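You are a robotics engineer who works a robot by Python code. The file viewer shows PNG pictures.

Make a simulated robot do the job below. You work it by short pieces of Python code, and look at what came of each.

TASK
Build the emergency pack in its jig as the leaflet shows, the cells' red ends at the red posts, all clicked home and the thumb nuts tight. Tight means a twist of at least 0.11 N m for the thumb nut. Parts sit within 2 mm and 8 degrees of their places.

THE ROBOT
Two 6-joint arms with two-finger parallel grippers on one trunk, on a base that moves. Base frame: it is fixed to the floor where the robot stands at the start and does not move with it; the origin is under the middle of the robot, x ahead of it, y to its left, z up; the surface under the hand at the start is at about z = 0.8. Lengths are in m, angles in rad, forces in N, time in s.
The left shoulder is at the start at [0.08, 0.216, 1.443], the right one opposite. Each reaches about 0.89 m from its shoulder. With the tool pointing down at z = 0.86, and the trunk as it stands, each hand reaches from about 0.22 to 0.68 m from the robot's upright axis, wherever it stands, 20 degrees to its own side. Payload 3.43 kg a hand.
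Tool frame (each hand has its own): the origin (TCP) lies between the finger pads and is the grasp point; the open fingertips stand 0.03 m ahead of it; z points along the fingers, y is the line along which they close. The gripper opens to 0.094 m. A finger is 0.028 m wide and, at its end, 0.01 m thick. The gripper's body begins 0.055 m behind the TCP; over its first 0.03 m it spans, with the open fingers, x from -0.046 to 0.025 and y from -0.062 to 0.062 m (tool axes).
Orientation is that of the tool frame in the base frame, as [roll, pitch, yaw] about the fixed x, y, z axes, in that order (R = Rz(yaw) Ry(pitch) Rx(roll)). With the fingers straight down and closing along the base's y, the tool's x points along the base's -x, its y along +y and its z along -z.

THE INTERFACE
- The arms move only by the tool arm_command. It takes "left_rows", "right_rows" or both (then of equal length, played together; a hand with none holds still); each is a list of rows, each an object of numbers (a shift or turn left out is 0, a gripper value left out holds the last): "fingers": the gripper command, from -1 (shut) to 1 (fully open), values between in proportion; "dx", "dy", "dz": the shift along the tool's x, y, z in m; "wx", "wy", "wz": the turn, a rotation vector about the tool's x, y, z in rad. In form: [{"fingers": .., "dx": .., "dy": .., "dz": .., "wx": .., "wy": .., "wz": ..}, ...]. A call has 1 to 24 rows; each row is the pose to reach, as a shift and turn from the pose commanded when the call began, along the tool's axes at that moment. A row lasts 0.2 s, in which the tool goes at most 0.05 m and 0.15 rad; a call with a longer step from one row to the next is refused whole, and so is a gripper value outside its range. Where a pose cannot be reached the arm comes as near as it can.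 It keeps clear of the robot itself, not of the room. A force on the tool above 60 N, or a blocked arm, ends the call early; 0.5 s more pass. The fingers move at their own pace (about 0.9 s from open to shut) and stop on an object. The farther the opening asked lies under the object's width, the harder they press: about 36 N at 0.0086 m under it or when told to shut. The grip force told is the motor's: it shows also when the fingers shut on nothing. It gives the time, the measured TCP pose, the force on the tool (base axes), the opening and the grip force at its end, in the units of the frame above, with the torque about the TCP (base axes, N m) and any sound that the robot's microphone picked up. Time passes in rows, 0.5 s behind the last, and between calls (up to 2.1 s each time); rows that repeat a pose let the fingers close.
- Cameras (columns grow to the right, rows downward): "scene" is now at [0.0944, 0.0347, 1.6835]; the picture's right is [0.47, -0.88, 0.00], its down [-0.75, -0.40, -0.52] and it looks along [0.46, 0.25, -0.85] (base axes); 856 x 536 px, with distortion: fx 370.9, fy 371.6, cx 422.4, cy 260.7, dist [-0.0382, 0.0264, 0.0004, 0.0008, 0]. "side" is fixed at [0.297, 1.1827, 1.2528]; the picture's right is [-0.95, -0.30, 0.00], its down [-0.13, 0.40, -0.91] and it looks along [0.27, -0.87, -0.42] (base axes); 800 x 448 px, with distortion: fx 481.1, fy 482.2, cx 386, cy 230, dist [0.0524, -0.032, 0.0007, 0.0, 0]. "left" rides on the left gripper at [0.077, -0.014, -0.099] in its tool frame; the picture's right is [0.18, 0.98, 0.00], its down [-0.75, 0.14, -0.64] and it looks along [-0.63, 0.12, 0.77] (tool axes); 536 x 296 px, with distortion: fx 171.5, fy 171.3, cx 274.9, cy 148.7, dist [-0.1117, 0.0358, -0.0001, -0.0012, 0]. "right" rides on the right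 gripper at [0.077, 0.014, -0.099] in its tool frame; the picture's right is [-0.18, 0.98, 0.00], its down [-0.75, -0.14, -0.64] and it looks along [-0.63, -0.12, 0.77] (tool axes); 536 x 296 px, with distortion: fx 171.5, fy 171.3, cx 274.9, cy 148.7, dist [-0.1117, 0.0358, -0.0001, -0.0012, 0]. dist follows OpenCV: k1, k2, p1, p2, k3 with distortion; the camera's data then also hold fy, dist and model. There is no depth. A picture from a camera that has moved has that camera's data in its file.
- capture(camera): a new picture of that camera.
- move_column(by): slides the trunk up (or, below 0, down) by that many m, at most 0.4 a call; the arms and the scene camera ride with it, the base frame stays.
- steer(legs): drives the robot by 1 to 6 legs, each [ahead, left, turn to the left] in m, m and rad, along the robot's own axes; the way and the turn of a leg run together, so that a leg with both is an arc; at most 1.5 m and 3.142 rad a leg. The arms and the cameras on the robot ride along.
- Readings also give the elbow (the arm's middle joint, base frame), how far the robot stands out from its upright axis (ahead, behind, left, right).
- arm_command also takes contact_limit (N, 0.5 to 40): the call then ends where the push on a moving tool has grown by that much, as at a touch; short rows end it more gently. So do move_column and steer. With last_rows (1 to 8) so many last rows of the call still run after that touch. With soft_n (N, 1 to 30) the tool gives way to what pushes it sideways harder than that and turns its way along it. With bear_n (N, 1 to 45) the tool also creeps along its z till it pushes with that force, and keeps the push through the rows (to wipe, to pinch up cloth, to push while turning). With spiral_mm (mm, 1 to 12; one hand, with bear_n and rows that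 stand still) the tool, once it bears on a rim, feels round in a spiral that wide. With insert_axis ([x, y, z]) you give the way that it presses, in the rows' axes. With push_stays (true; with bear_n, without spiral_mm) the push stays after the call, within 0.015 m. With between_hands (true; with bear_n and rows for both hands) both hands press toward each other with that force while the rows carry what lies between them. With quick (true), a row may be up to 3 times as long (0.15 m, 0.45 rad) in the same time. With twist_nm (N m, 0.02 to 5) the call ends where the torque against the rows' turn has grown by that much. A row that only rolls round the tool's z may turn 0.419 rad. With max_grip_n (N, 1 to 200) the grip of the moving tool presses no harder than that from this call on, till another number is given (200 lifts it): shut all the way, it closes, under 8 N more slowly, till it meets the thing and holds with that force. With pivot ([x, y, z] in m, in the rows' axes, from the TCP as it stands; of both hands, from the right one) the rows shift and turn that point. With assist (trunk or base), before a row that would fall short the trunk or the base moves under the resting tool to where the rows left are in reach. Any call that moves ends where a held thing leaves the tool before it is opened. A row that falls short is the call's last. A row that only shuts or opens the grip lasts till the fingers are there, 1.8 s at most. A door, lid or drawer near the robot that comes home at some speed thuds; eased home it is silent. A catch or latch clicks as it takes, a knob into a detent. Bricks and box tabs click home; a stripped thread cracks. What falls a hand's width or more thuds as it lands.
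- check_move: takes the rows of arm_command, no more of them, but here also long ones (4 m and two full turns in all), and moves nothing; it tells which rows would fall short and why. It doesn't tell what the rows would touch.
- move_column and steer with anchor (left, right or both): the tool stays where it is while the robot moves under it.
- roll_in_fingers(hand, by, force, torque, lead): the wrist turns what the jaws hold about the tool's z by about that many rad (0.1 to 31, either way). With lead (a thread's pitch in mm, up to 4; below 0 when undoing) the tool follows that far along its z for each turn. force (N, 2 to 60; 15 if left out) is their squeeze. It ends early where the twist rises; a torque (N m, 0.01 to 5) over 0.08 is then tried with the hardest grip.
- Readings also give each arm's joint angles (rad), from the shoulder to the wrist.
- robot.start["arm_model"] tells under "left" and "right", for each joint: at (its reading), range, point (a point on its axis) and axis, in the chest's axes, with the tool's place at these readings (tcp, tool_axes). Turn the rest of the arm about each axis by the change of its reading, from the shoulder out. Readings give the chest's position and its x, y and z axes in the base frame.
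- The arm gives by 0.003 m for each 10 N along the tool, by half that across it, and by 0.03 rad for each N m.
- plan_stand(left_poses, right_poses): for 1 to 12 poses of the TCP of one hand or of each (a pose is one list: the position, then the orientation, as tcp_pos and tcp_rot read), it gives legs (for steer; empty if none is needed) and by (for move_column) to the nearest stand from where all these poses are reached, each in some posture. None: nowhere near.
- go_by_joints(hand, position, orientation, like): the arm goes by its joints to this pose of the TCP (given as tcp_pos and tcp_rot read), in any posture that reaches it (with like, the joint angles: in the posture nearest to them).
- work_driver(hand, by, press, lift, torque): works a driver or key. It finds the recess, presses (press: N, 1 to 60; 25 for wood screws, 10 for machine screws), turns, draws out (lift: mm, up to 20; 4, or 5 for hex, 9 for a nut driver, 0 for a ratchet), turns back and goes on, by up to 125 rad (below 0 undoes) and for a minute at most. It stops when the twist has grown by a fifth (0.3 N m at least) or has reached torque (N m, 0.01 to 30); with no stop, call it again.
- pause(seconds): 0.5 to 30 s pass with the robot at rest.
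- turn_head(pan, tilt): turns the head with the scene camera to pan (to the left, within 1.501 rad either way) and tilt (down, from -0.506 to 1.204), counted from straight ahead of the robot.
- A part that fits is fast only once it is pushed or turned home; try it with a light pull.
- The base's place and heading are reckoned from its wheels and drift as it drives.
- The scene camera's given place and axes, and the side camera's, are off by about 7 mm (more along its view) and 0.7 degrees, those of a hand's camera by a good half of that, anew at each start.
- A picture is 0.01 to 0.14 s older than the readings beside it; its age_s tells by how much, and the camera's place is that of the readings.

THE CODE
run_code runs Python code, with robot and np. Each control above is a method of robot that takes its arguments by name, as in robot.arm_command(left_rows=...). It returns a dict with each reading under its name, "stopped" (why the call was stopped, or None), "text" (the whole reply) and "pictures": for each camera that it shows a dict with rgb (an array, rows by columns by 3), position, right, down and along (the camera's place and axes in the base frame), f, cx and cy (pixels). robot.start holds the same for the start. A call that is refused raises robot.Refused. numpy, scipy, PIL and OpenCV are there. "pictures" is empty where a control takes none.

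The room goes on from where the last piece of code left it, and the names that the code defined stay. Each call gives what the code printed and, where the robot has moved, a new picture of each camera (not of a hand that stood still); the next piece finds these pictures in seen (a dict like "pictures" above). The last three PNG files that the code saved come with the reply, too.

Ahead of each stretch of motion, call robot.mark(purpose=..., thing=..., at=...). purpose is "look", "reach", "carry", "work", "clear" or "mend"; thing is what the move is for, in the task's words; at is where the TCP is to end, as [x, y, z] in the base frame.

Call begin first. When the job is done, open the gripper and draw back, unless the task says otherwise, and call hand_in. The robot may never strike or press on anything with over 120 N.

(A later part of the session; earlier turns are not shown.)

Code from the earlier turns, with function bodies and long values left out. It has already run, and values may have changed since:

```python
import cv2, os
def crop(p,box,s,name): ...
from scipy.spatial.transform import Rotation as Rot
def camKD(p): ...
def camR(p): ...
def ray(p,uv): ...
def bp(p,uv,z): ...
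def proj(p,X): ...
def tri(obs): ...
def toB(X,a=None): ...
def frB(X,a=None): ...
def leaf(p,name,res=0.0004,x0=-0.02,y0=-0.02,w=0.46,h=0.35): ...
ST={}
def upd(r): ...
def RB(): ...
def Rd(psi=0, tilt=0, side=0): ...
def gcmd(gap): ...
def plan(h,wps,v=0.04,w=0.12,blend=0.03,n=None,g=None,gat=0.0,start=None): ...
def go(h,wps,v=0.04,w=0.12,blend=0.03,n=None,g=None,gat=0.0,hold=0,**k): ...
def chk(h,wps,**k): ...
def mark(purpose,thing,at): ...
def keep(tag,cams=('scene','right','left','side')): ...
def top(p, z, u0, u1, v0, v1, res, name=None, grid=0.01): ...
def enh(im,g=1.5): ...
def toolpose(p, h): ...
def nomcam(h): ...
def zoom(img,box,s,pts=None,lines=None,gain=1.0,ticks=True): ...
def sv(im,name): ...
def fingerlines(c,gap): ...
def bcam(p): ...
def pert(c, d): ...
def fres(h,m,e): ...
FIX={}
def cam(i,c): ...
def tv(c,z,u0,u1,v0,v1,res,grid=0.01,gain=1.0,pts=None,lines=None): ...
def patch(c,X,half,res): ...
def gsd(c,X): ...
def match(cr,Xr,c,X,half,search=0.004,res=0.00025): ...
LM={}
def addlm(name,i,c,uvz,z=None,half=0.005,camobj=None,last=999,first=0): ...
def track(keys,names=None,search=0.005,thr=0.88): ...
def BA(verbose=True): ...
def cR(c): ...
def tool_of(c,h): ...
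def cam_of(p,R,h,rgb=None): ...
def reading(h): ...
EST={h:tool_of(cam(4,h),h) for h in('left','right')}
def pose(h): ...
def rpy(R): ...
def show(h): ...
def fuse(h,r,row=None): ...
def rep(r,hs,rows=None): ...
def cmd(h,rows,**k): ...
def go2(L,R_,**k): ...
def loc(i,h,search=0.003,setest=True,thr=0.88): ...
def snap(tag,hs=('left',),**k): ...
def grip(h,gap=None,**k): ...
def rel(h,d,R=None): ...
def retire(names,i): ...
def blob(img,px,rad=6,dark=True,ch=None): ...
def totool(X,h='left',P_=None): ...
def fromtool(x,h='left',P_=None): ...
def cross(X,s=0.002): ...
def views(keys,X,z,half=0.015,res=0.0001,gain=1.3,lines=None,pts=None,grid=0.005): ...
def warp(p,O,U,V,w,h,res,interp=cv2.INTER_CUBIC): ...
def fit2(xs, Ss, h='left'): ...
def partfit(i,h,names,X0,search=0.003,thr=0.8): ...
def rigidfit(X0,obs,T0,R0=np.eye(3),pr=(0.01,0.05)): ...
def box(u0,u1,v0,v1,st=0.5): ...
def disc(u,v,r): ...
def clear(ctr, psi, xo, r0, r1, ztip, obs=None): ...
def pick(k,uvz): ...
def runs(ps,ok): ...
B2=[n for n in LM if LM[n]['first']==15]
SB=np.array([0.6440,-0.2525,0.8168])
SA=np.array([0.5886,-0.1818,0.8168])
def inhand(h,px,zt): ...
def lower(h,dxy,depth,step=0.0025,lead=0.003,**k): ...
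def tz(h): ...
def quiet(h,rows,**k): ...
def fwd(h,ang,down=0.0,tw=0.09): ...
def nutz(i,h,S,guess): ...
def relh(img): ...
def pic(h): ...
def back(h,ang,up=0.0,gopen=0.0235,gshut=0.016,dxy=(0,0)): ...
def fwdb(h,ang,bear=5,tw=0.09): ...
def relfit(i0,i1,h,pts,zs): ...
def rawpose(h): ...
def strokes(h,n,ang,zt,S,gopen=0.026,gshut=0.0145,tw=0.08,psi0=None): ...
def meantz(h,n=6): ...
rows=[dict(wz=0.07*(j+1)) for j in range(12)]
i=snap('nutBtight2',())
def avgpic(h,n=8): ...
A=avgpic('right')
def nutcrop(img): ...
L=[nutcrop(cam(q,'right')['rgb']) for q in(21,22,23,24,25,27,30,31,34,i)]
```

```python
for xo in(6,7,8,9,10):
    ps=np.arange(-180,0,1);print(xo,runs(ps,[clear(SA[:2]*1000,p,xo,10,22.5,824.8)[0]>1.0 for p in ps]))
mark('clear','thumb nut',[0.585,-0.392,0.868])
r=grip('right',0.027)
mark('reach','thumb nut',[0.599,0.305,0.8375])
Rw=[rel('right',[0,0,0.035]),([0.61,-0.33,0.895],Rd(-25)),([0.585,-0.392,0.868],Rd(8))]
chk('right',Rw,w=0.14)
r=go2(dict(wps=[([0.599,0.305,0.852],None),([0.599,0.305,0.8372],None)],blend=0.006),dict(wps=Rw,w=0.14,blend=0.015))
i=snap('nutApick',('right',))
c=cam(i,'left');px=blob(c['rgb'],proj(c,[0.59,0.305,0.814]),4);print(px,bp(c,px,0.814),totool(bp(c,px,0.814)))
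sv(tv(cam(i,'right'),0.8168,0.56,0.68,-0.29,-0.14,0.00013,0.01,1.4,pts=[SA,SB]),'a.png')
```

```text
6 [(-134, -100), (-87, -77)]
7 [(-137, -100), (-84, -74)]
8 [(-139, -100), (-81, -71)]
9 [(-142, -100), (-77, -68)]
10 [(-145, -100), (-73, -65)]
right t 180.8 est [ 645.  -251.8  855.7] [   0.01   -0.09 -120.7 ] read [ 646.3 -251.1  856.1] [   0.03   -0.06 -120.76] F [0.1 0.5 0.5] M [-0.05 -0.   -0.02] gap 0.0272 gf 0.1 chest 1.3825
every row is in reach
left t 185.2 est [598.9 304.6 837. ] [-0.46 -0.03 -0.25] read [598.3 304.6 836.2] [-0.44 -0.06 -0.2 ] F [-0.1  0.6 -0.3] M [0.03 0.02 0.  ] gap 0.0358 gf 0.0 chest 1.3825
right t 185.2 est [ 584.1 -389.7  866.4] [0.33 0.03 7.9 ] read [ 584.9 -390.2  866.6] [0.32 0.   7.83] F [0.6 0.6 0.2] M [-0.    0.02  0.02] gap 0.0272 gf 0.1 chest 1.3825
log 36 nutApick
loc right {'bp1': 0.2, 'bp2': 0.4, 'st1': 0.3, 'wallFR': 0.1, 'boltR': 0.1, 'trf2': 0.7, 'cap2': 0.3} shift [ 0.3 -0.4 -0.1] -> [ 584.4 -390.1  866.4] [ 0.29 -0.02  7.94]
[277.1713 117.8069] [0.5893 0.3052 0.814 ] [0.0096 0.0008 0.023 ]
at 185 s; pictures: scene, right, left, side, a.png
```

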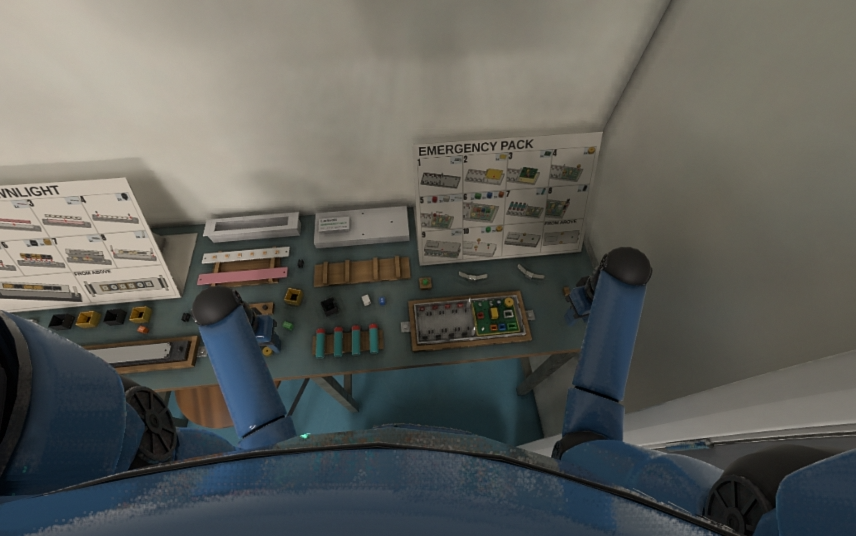

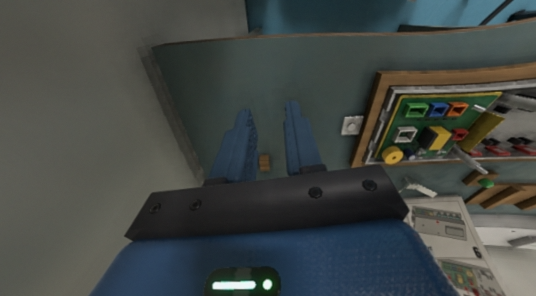

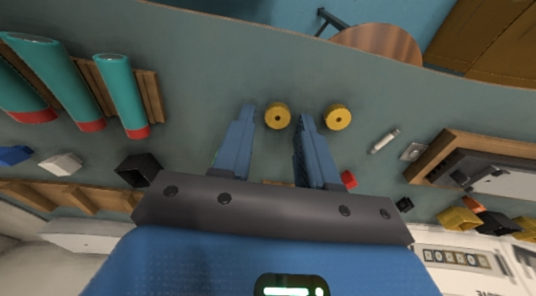

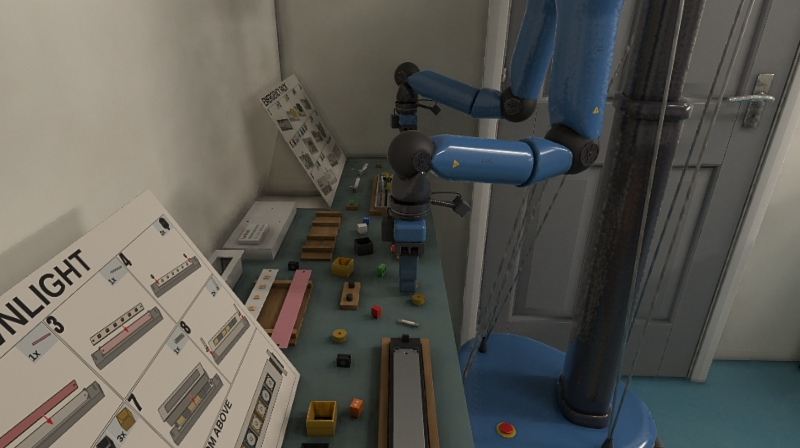

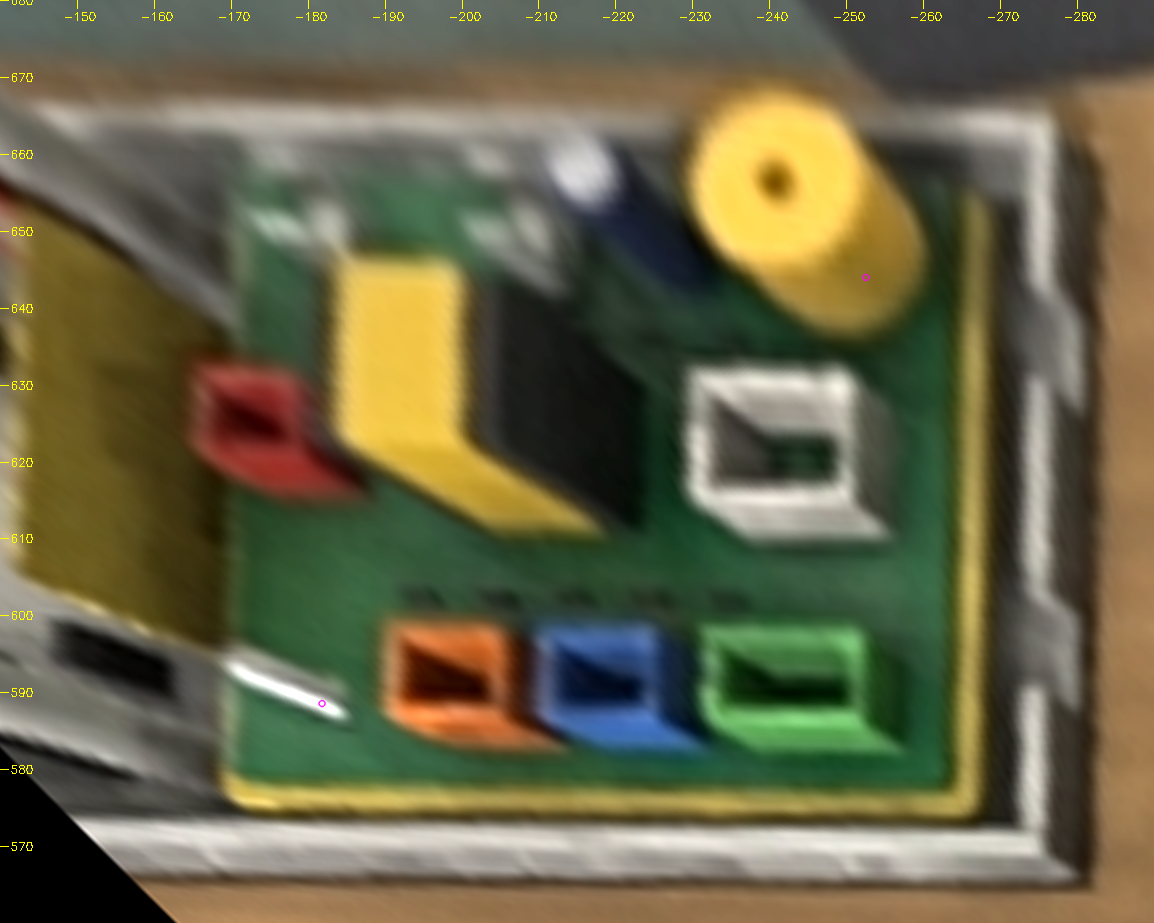

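```python
for n in B2:
    LM[n]['last']=20
for n,l in LM.items():
    for k in list(l['obs']):
        if 20<k[0]<36 or (k[0]>20 and l['last']<=20): del l['obs'][k]
r=grip('left')
pxA=blob(pic('left'),px,4);NA=inhand('left',pxA,0.023);print(pxA,NA)
Rt=Rd(-104);pt=np.array([SA[0],SA[1],0.849])-Rt@NA;print(pt)
mark('carry','thumb nut',pt-[0,0,0.017])
W=[rel('left',[0,0,0.06]),(pt+[0,0.06,0.03],Rt),(pt+[0,0,0.028],Rt),(pt,Rt)]
chk('left',W,w=0.14)
r=go('left',W,blend=0.018,w=0.14)
i=snap('nutAover')
c=cam(i,'left');print(blob(c['rgb'],pxA,4),fromtool(NA))
sv(zoom(c['rgb'],(190,40,380,170),8,gain=1.5,pts=[pxA,proj(c,SA),proj(c,SA+[0,0,0.0085])]),'a.png')
cr=cam(i,'right');sv(zoom(cr['rgb'],(430,70,536,170),10,gain=1.6,pts=[proj(cr,fromtool(NA)),proj(cr,SA),proj(cr,SA+[0,0,0.0085])]),'b.png')
```

```text
left t 185.9 est [598.9 304.5 836.9] [-0.45 -0.02 -0.24] read [598.4 304.6 835.9] [-0.44 -0.06 -0.2 ] F [-0.2 -0.9  0.3] M [0.04 0.02 0.01] gap 0.0186 gf 35.6 chest 1.3825
[276.8798 117.9215] [0.0095 0.0006 0.023 ]
[ 0.5858 -0.1909  0.872 ]
every row is in reach
left t 190.1 est [ 586.4 -190.6  872.2] [   0.07    0.02 -104.13] read [ 587.4 -190.7  872. ] [   0.03    0.06 -104.14] F [ 0.2  0.4 -0.3] M [-0.    0.02 -0.01] gap 0.0186 gf 35.8 chest 1.3825
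log 37 nutAover
loc left {'st1': 0.2, 'st2': 0.3} shift [-0.7 -0.3 -0.7] -> [ 585.7 -191.   871.5] [   0.01    0.02 -104.17]
[276.572  117.8833] [ 0.5886 -0.1819  0.8485]
at 190 s; pictures: scene, left, side, a.png, b.png
```

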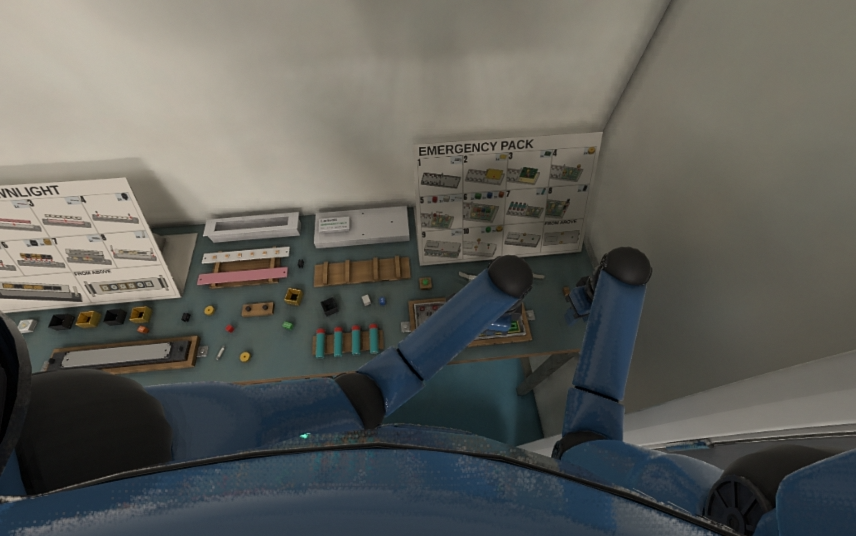

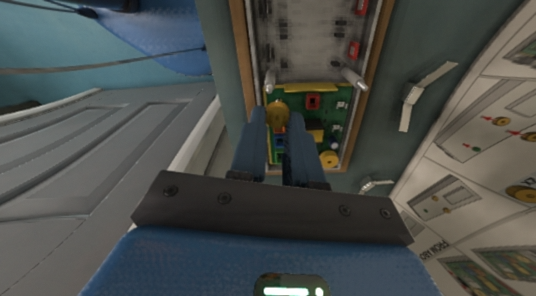

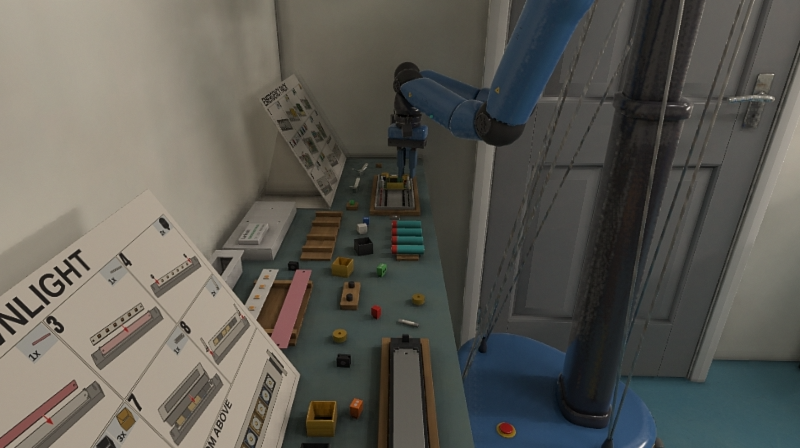

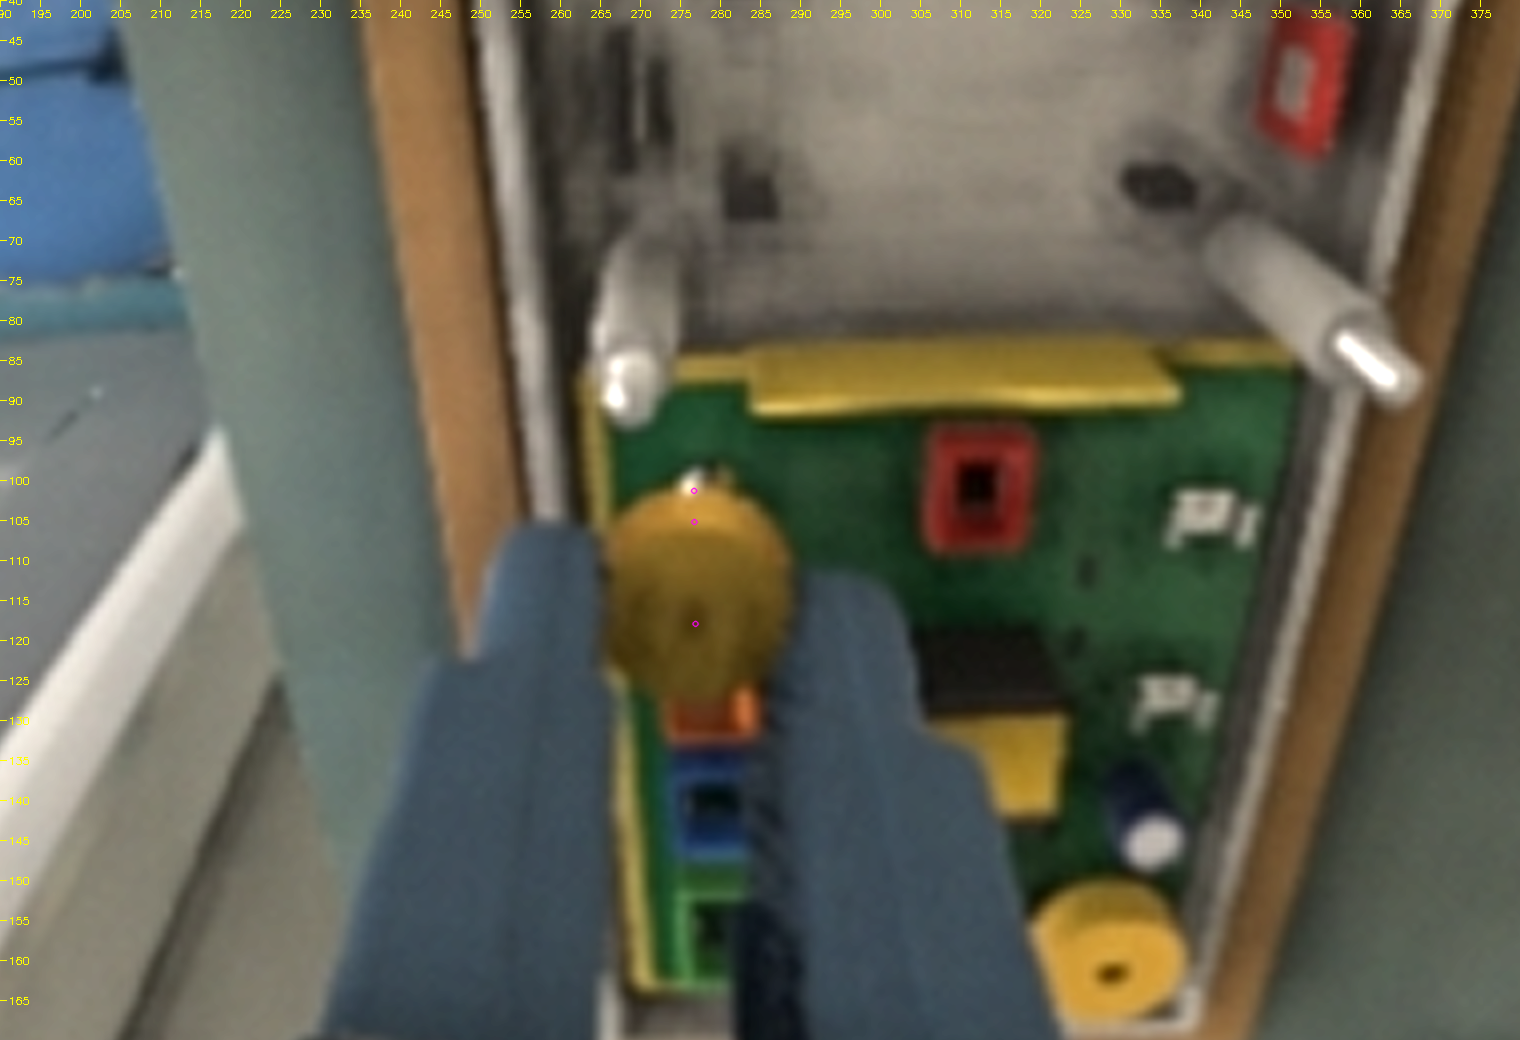

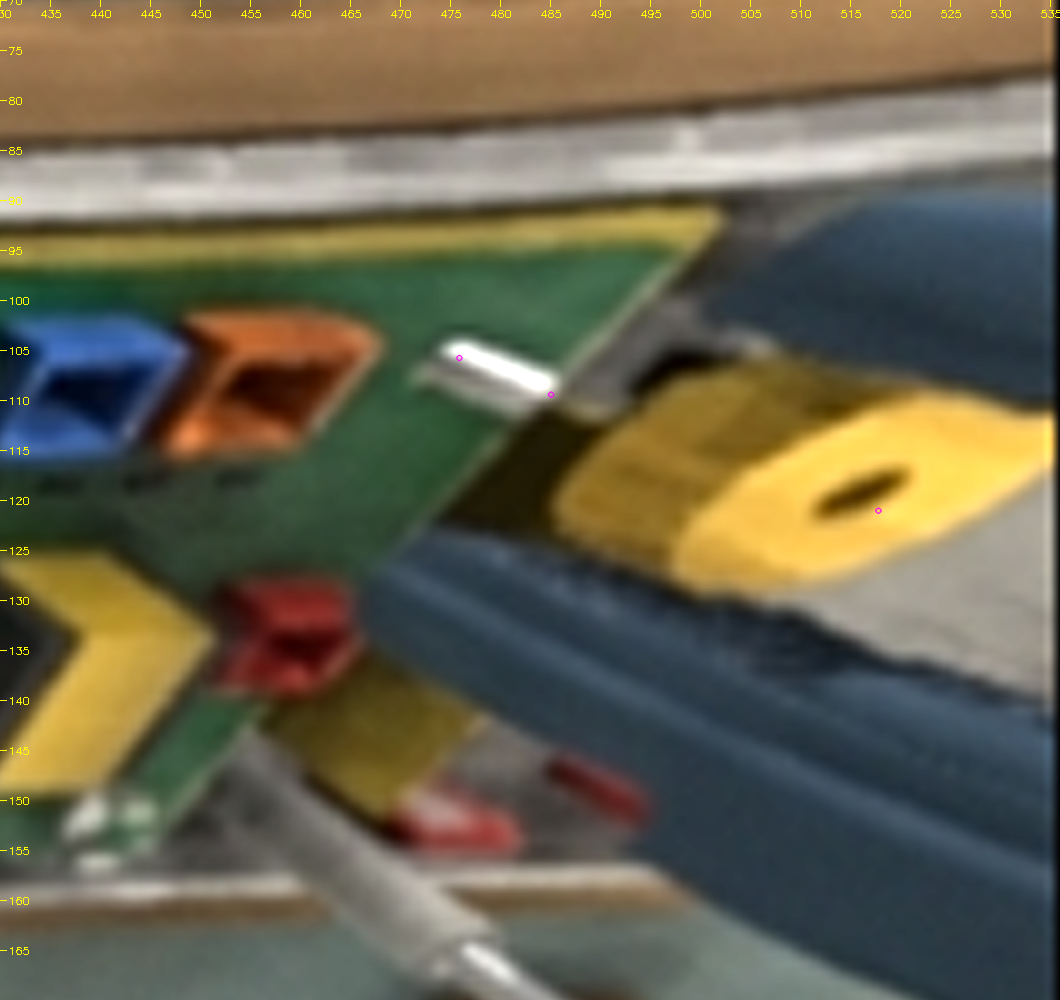

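```python
c=cam(37,'left');cr=cam(37,'right')
X,e=tri([(c,(276.65,117.9)),(cr,(516.2,119.3))]);print(X,e,totool(X))
print('nutB',tri([(c,(328.8,161.7)),(cam(36,'right'),proj(cam(36,'right'),[0.6565,-0.2407,0.8168]))]))
a=views([(37,'left'),(37,'right'),(15,'left'),(10,'left')],SA,0.8168,half=0.018,res=0.00009,gain=1.3,pts=[SA,SA+[0,0,0.0085]])
b=tv(c,0.8338,0.57,0.66,-0.23,-0.14,0.00012,0.005,1.4,pts=[[0.5945,-0.167,0.8338],[0.609,-0.202,0.8325],[0.583,-0.158,0.8435]])
sv(a,'a.png');sv(b,'b.png')
```

```text
[ 0.588  -0.1824  0.8473] [array([-0.5, -0.1]), array([-0.6,  0.4])] [0.0088 0.0001 0.0243]
nutB (array([ 0.6444, -0.2525,  0.8291]), [array([0., 0.]), array([ 0., -0.])])
at 190 s; pictures: a.png, b.png
```

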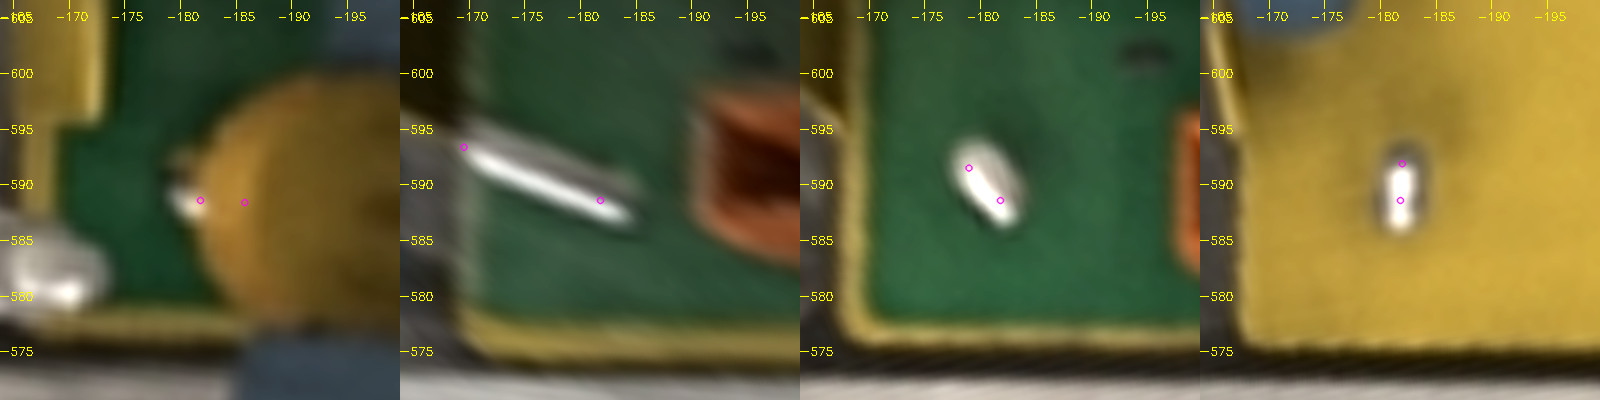

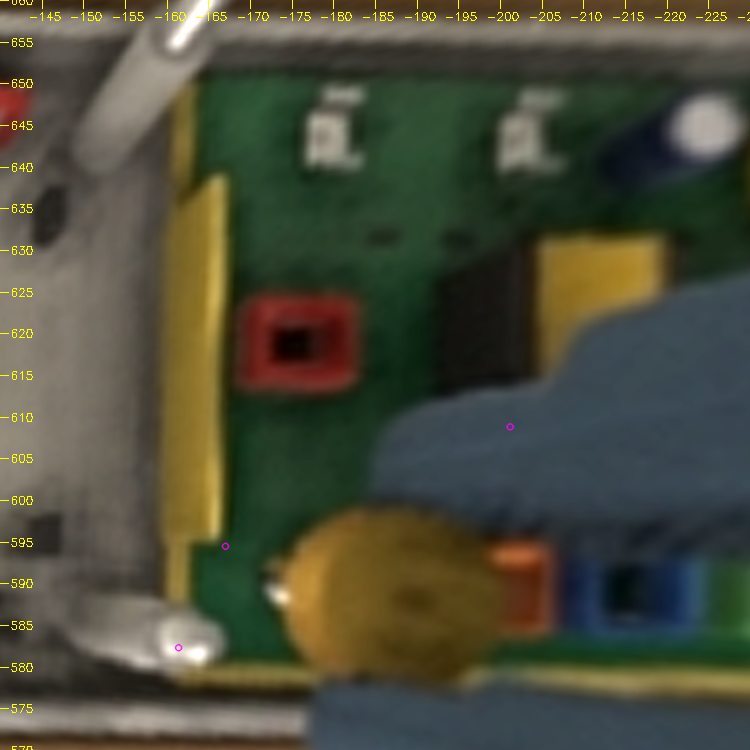

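```python
NA=np.array([0.0088,0.0003,0.0243])
r=lower('left',(0.0008,0.0010),0.0165,step=0.002,contact_limit=4)
i=snap('nutAtouch',())
def nutA(i):
    c=cam(i,'left');cr=cam(i,'right');X=fromtool(NA)
    pl=blob(c['rgb'],proj(c,X),4);pr=blob(cr['rgb'],proj(cr,X),6);X,e=tri([(c,pl),(cr,pr)]);print(pl.round(2),pr.round(2),(X*1000).round(1),e);return X
nutA(i)
cr=cam(i,'right');sv(np.hstack([zoom(cr['rgb'],(450,80,536,150),9,gain=1.6,pts=[proj(cr,SA+[0,0,0.0155])]),zoom(cam(i,'left')['rgb'],(240,80,330,150),9,gain=1.6)]),'b.png')
```

```text
>> stopped in row 8 (left hand): the force on the tool changed by as much as was asked; the commanded pose now lies on the row's line, as far along as the tool got ["stopped in row 8 (left hand): the force on the tool changed by as much as was asked; the commanded pose now lies on the row's line, as far along as the tool got"]
left t 192.2 est [ 586.4 -188.7  862.9] [   0.01    0.07 -104.12] read [ 586.1 -188.7  862.5] [   0.03    0.06 -104.14] F [-0.   1.3  0.7] M [ 0.01  0.01 -0.01] gap 0.0186 gf 36.0 chest 1.3825
log 38 nutAtouch
[276.69 117.77] [503.87 114.11] [ 588.3 -180.5  837.7] [array([-0.9, -0.2]), array([-1. ,  0.8])]
at 192 s; pictures: scene, left, side, b.png
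```

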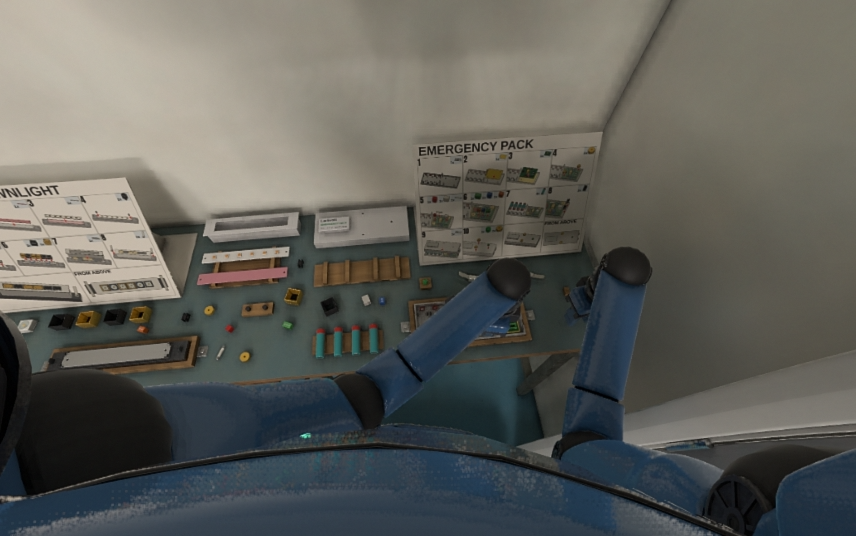

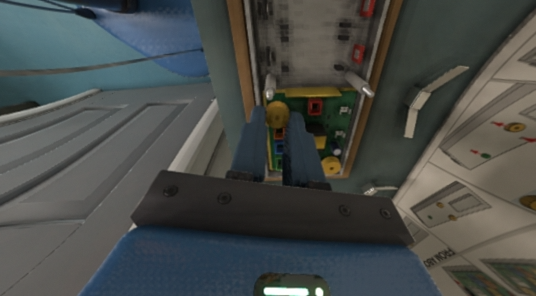

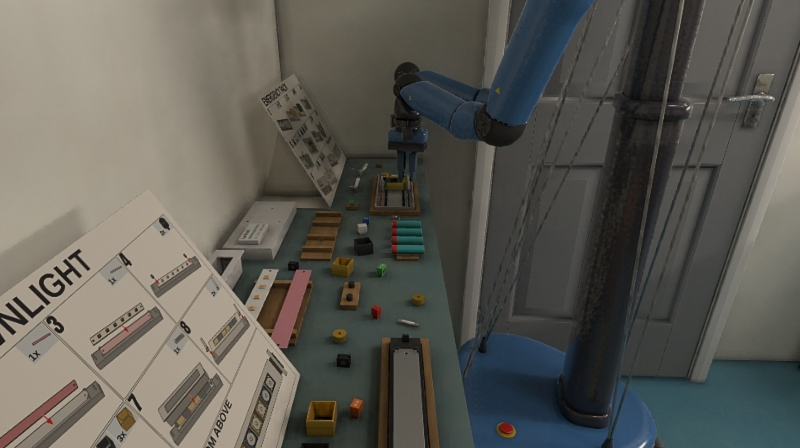

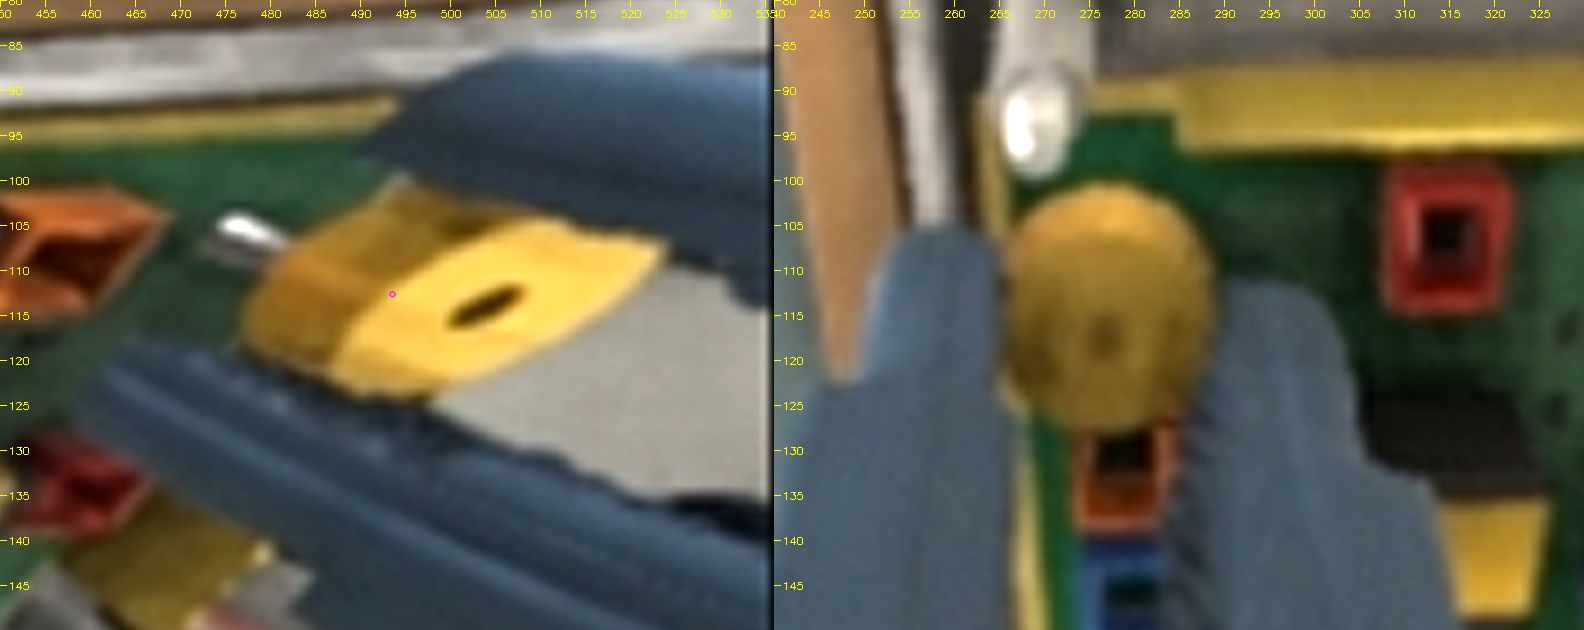

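```python
c=cam(37,'left')
P37=[((312,101),0.8228),((340,104),0.818),((336,127),0.818),((334.5,145.5),0.829),((329,161),0.829),((284,90.5),0.8338),((337,89),0.8338),((283.5,65),0.816),((335,63),0.816),((352,50),0.816),((362,86),0.848),((268.5,88),0.848),((326,111.5),0.8168),((322.5,130),0.8325),((406,131),0.8278),((457,63),0.8283)]
cc,n,e=relfit(37,38,'left',[p for p,z in P37],[z for p,z in P37]);print(n,e,tool_of(cc,'left')[0]*1000,rpy(tool_of(cc,'left')[1]),'before',tool_of(c,'left')[0]*1000)
cr=cam(38,'right')
X,e=tri([(cc,(276.69,117.77)),(cr,(503.87,114.11))]);print(X*1000,e)
print('left only',bp(cc,(276.69,117.77),X[2])*1000,'right only',bp(cr,(503.87,114.11),X[2])*1000)
print('stud in right',bp(cam(37,'right'),(475.3,106.2),0.8168)*1000,bp(cam(37,'right'),(484,109.7),0.825)*1000)
```

```text
15 0.17444346297347768 [ 585.3356 -190.3784  862.7208] [  -0.27    0.35 -104.13] before [ 585.7237 -190.9699  871.5211]
[ 587.5586 -181.6196  838.4117] [array([-0.5, -0.1]), array([-0.5,  0.4])]
left only [ 587.9372 -181.7614  838.4117] right only [ 587.1471 -181.5878  838.4117]
stud in right [ 589.0672 -182.003   816.8   ] [ 589.0122 -182.0977  825.    ]
at 192 s; pictures: none, as the robot has not moved
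```

```python
EST['left']=tool_of(cc,'left');FIX[(38,'left')]=cc
def prow(ang,piv,t=(0,0,0)):
    # roll by ang about the tool z through the tool point piv, plus a shift t (tool axes)
    q=np.array([piv[0],piv[1],0.]);d=q-Rot.from_rotvec([0,0,ang]).apply(q)+np.array(t)
    return dict(dx=float(d[0]),dy=float(d[1]),dz=float(d[2]),wz=float(ang))
mark('work','thumb nut',[0.585,-0.19,0.855])
t=EST['left'][1].T@np.array([0.0019,0.0,0])
rows=[prow(0.1*f,NA,t*f) for f in(0.3,0.6,0.85,1,1,1,1,1)]
r=cmd('left',rows,bear_n=4)
i=snap('nutAbear',())
def trackA(i,ref=37,set_=True):
    cc,n,e=relfit(ref,i,'left',[p for p,z in P37],[z for p,z in P37])
    if set_: FIX[(i,'left')]=cc;EST['left']=tool_of(cc,'left')
    print('rel',n,round(e,2),(tool_of(cc,'left')[0]*1000).round(1),rpy(tool_of(cc,'left')[1]))
trackA(i);nutA(i)
cr=cam(i,'right');sv(np.hstack([zoom(cr['rgb'],(450,80,536,150),9,gain=1.6,pts=[proj(cr,SA+[0,0,0.0155])]),zoom(cam(i,'left')['rgb'],(240,80,330,150),9,gain=1.6)]),'b.png')
```

```text
left t 194.0 est [ 586.8 -189.9  857.3] [   0.11   -0.06 -109.93] read [ 587.2 -189.6  857. ] [   0.09    0.   -109.87] F [-0.6 -2.5  4.1] M [0.07 0.02 0.  ] gap 0.0186 gf 35.7 chest 1.3826
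log 39 nutAbear
rel 13 0.32 [ 585.9 -190.7  856.3] [   0.17    0.2  -109.81]
[276.8  117.68] [491.49 113.59] [ 589.6 -182.4  832.1] [array([-0., -0.]), array([-0.,  0.])]
at 194 s; pictures: scene, left, side, b.png
```

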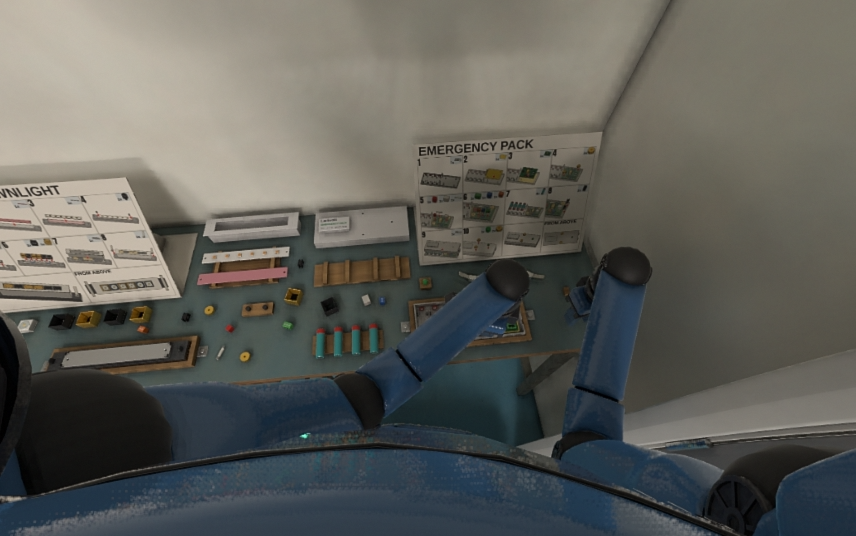

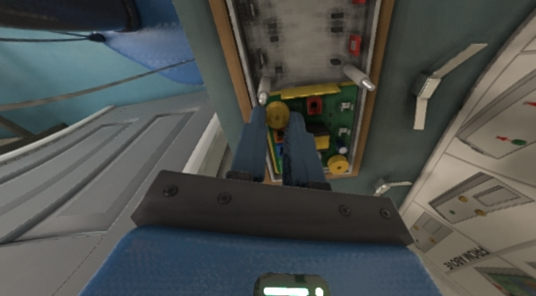

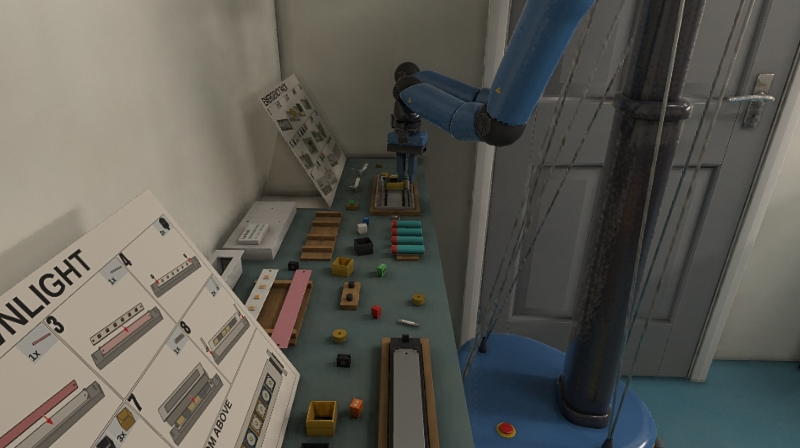

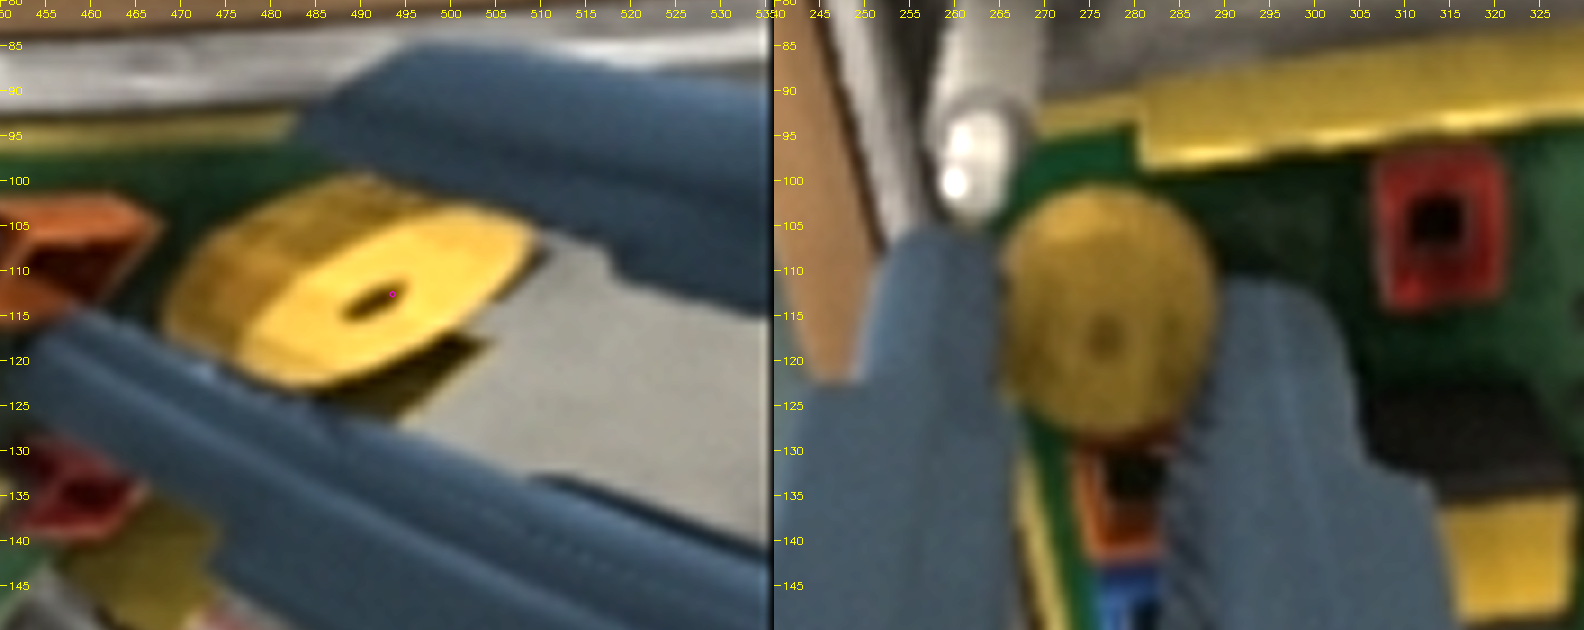

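```python
def rh():
    im=np.mean([robot.capture(camera='right')['pictures']['right']['rgb'].astype(float) for _ in range(2)],0)
    return blob(im,(490,113.2),6).round(2)
def st(h): print(h,'t',ST['t'],'psi',rpy(EST[h][1])[2],'p',(EST[h][0]*1000).round(1),'F',toB(ST[h+'_force']).round(1),'Mz',round(tz(h),2),'gap',ST[h+'_finger_gap'],ST[h+'_gripper_force'],end=' ')
def twistA():  # twist about the nut's axis
    F=toB(ST['left_force']);M=toB(ST['left_torque']);rr=EST['left'][1]@NA;return round(float((M-np.cross(rr,F))[2]),2)
t=EST['left'][1].T@np.array([0,-0.0007,0]);a=np.radians(28.5)
r=quiet('left',[prow(a*f,NA,t*min(1,2*f)) for f in(0.15,0.4,0.65,0.88,1.0)],bear_n=4);st('left');print(rh())
def backA(ang,t=(0,0,0),gopen=0.025,gshut=0.0145):
    tt=EST['left'][1].T@np.array(t,float)
    rows=[dict(fingers=gcmd(gopen))]+[prow(-ang*f,NA,tt*f) for f in(0.22,0.45,0.68,0.9,1.0)]
    rows.append(dict(rows[-1],fingers=gcmd(gshut)));return quiet('left',rows)
def fwdA(ang,tw=0.09,down=0.0,**k):
    return quiet('left',[prow(ang*f,NA,(0,0,down*f)) for f in(0.22,0.45,0.68,0.9,1.0)],twist_nm=tw,**k)
a=np.radians(36)
backA(a,(0,0,0.001));st('left');print(rh(),blob(pic('left'),(276.8,117.7),4).round(1))
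r=fwdA(a,down=0.0005);st('left');print(rh(),blob(pic('left'),(276.8,117.7),4).round(1))
i=snap('nutAs2',());nutA(i)
sv(zoom(cam(i,'left')['rgb'],(220,70,340,160),9,gain=1.6),'b.png')
```

```text
left t 195.4 psi -138.14 p [ 584.1 -186.7  856.4] F [-1.3 -1.3  3.2] Mz 0.0 gap 0.0186 35.8 [488.03 122.44]
left t 198.6 psi -102.26 p [ 588.2 -189.9  856. ] F [-1.2  0.7  0.6] Mz 0.03 gap 0.0187 15.3 [491.89 113.5 ] [276.6 118.6]
left t 200.0 psi -138.16 p [ 583.6 -186.9  855.4] F [-0.8 -2.5  1.2] Mz 0.0 gap 0.0187 15.4 [487.05 122.64] [276.6 118.5]
log 40 nutAs2
[276.66 118.46] [486.95 122.69] [ 594.6 -181.3  835.4] [array([ 4.2, -0.9]), array([ 5. , -2.7])]
at 200 s; pictures: scene, left, side, b.png
```

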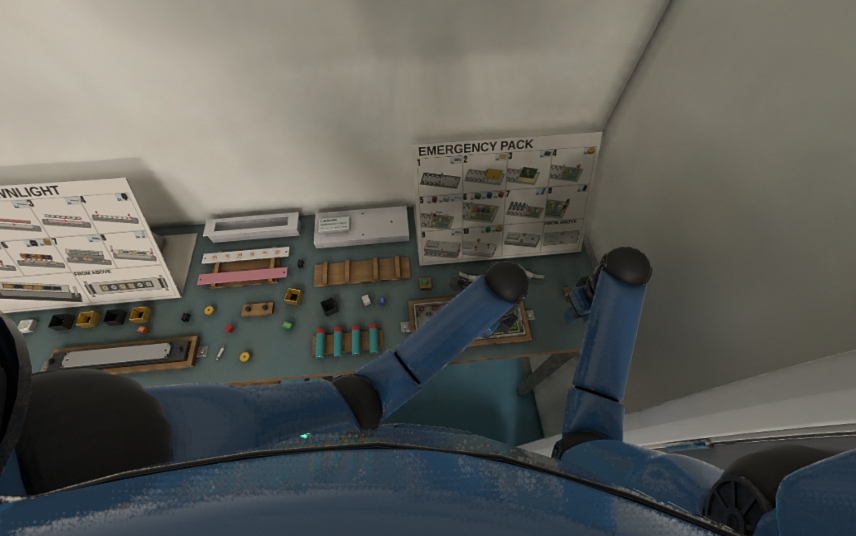

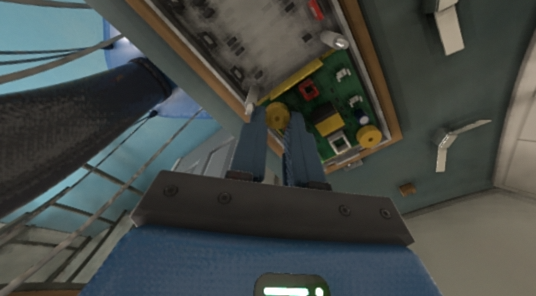

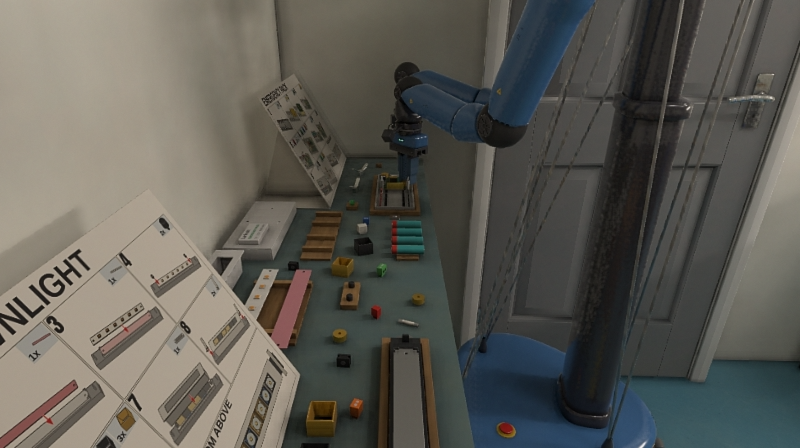

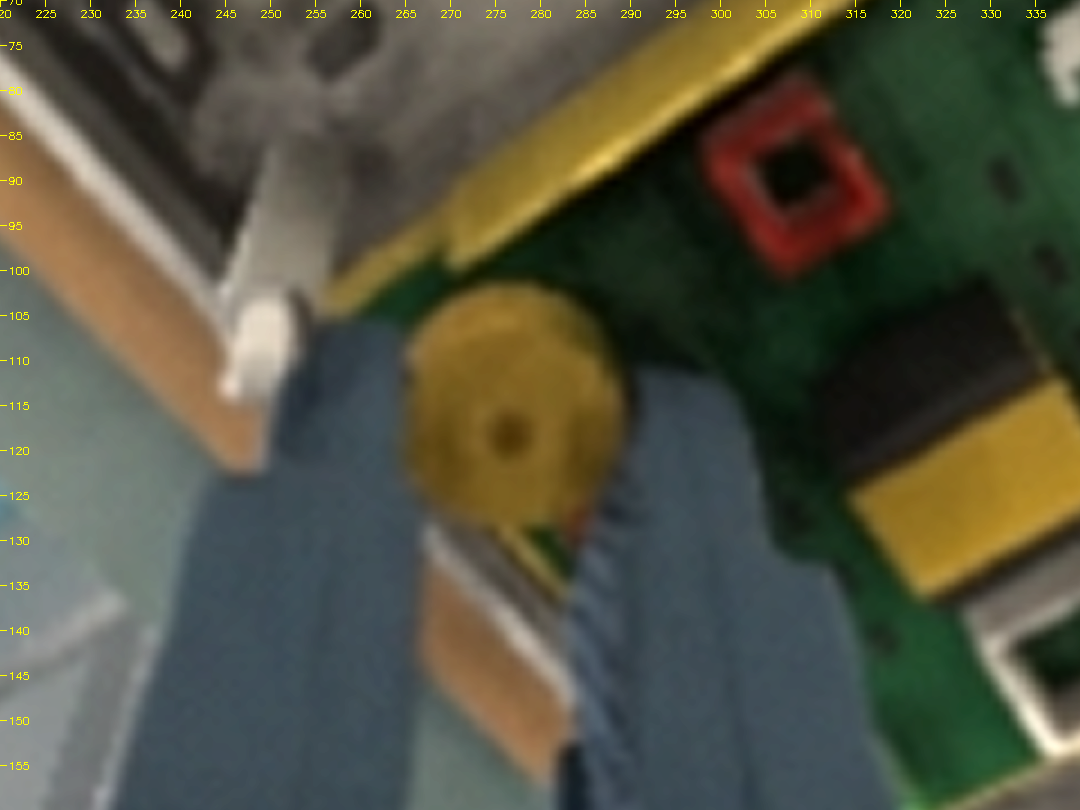

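```python
def runA(n,down=0.0003,up=0.0003,t0=(0,0,0),gshut=0.0145,tw=0.09):
    for k in range(n):
        a_=np.radians(-102-rpy(EST['left'][1])[2])
        backA(a_,np.array([0,0,up])+(np.array(t0) if k==0 else 0),gshut=gshut);h0=rh();F0=toB(ST['left_force']).round(1)
        r=fwdA(np.radians(36),down=down,tw=tw);st('left');print('| at regrip',h0,F0,blob(pic('left'),(276.8,118),4).round(1))
        if r.get('stopped'): return r
runA(6,t0=(0,-0.0005,0))
```

```text
left t 203.9 psi -138.01 p [ 583.8 -187.9  855. ] F [ 0.1 -0.1  0.7] Mz 0.01 gap 0.019 16.8 | at regrip [492.31 113.14] [0.2 0.3 1.1] [276.7 118.7]
left t 207.7 psi -138.2 p [ 583.6 -187.7  856.5] F [-1.8 -0.9  2.7] Mz 0.03 gap 0.019 17.6 | at regrip [491.6  113.39] [-0.8  0.4  0.1] [276.8 117.2]
left t 211.8 psi -137.8 p [ 583.2 -187.1  855.3] F [-0.9 -0.1  0.2] Mz 0.03 gap 0.019 17.8 | at regrip [492.33 112.85] [0.4 1.2 0.6] [276.6 118.8]
left t 216.0 psi -138.37 p [ 583.3 -188.2  854.9] F [-4.8 -2.2  0.1] Mz 0.03 gap 0.0191 17.2 | at regrip [491.33 113.44] [-1.4  0.3  0.6] [277.1 116.8]
left t 220.6 psi -137.7 p [ 584.  -187.4  855.1] F [-2.  -0.7  1. ] Mz 0.03 gap 0.0191 18.0 | at regrip [491.81 113.17] [-1.3  0.6  0.5] [276.7 117.8]
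left t 224.5 psi -137.86 p [ 584.1 -187.4  854.5] F [-1.8  1.5 -0.1] Mz 0.0 gap 0.0191 17.9 | at regrip [491.42 113.27] [-1.2 -0.6  0.4] [276.7 118.7]
at 225 s; pictures: scene, side
```

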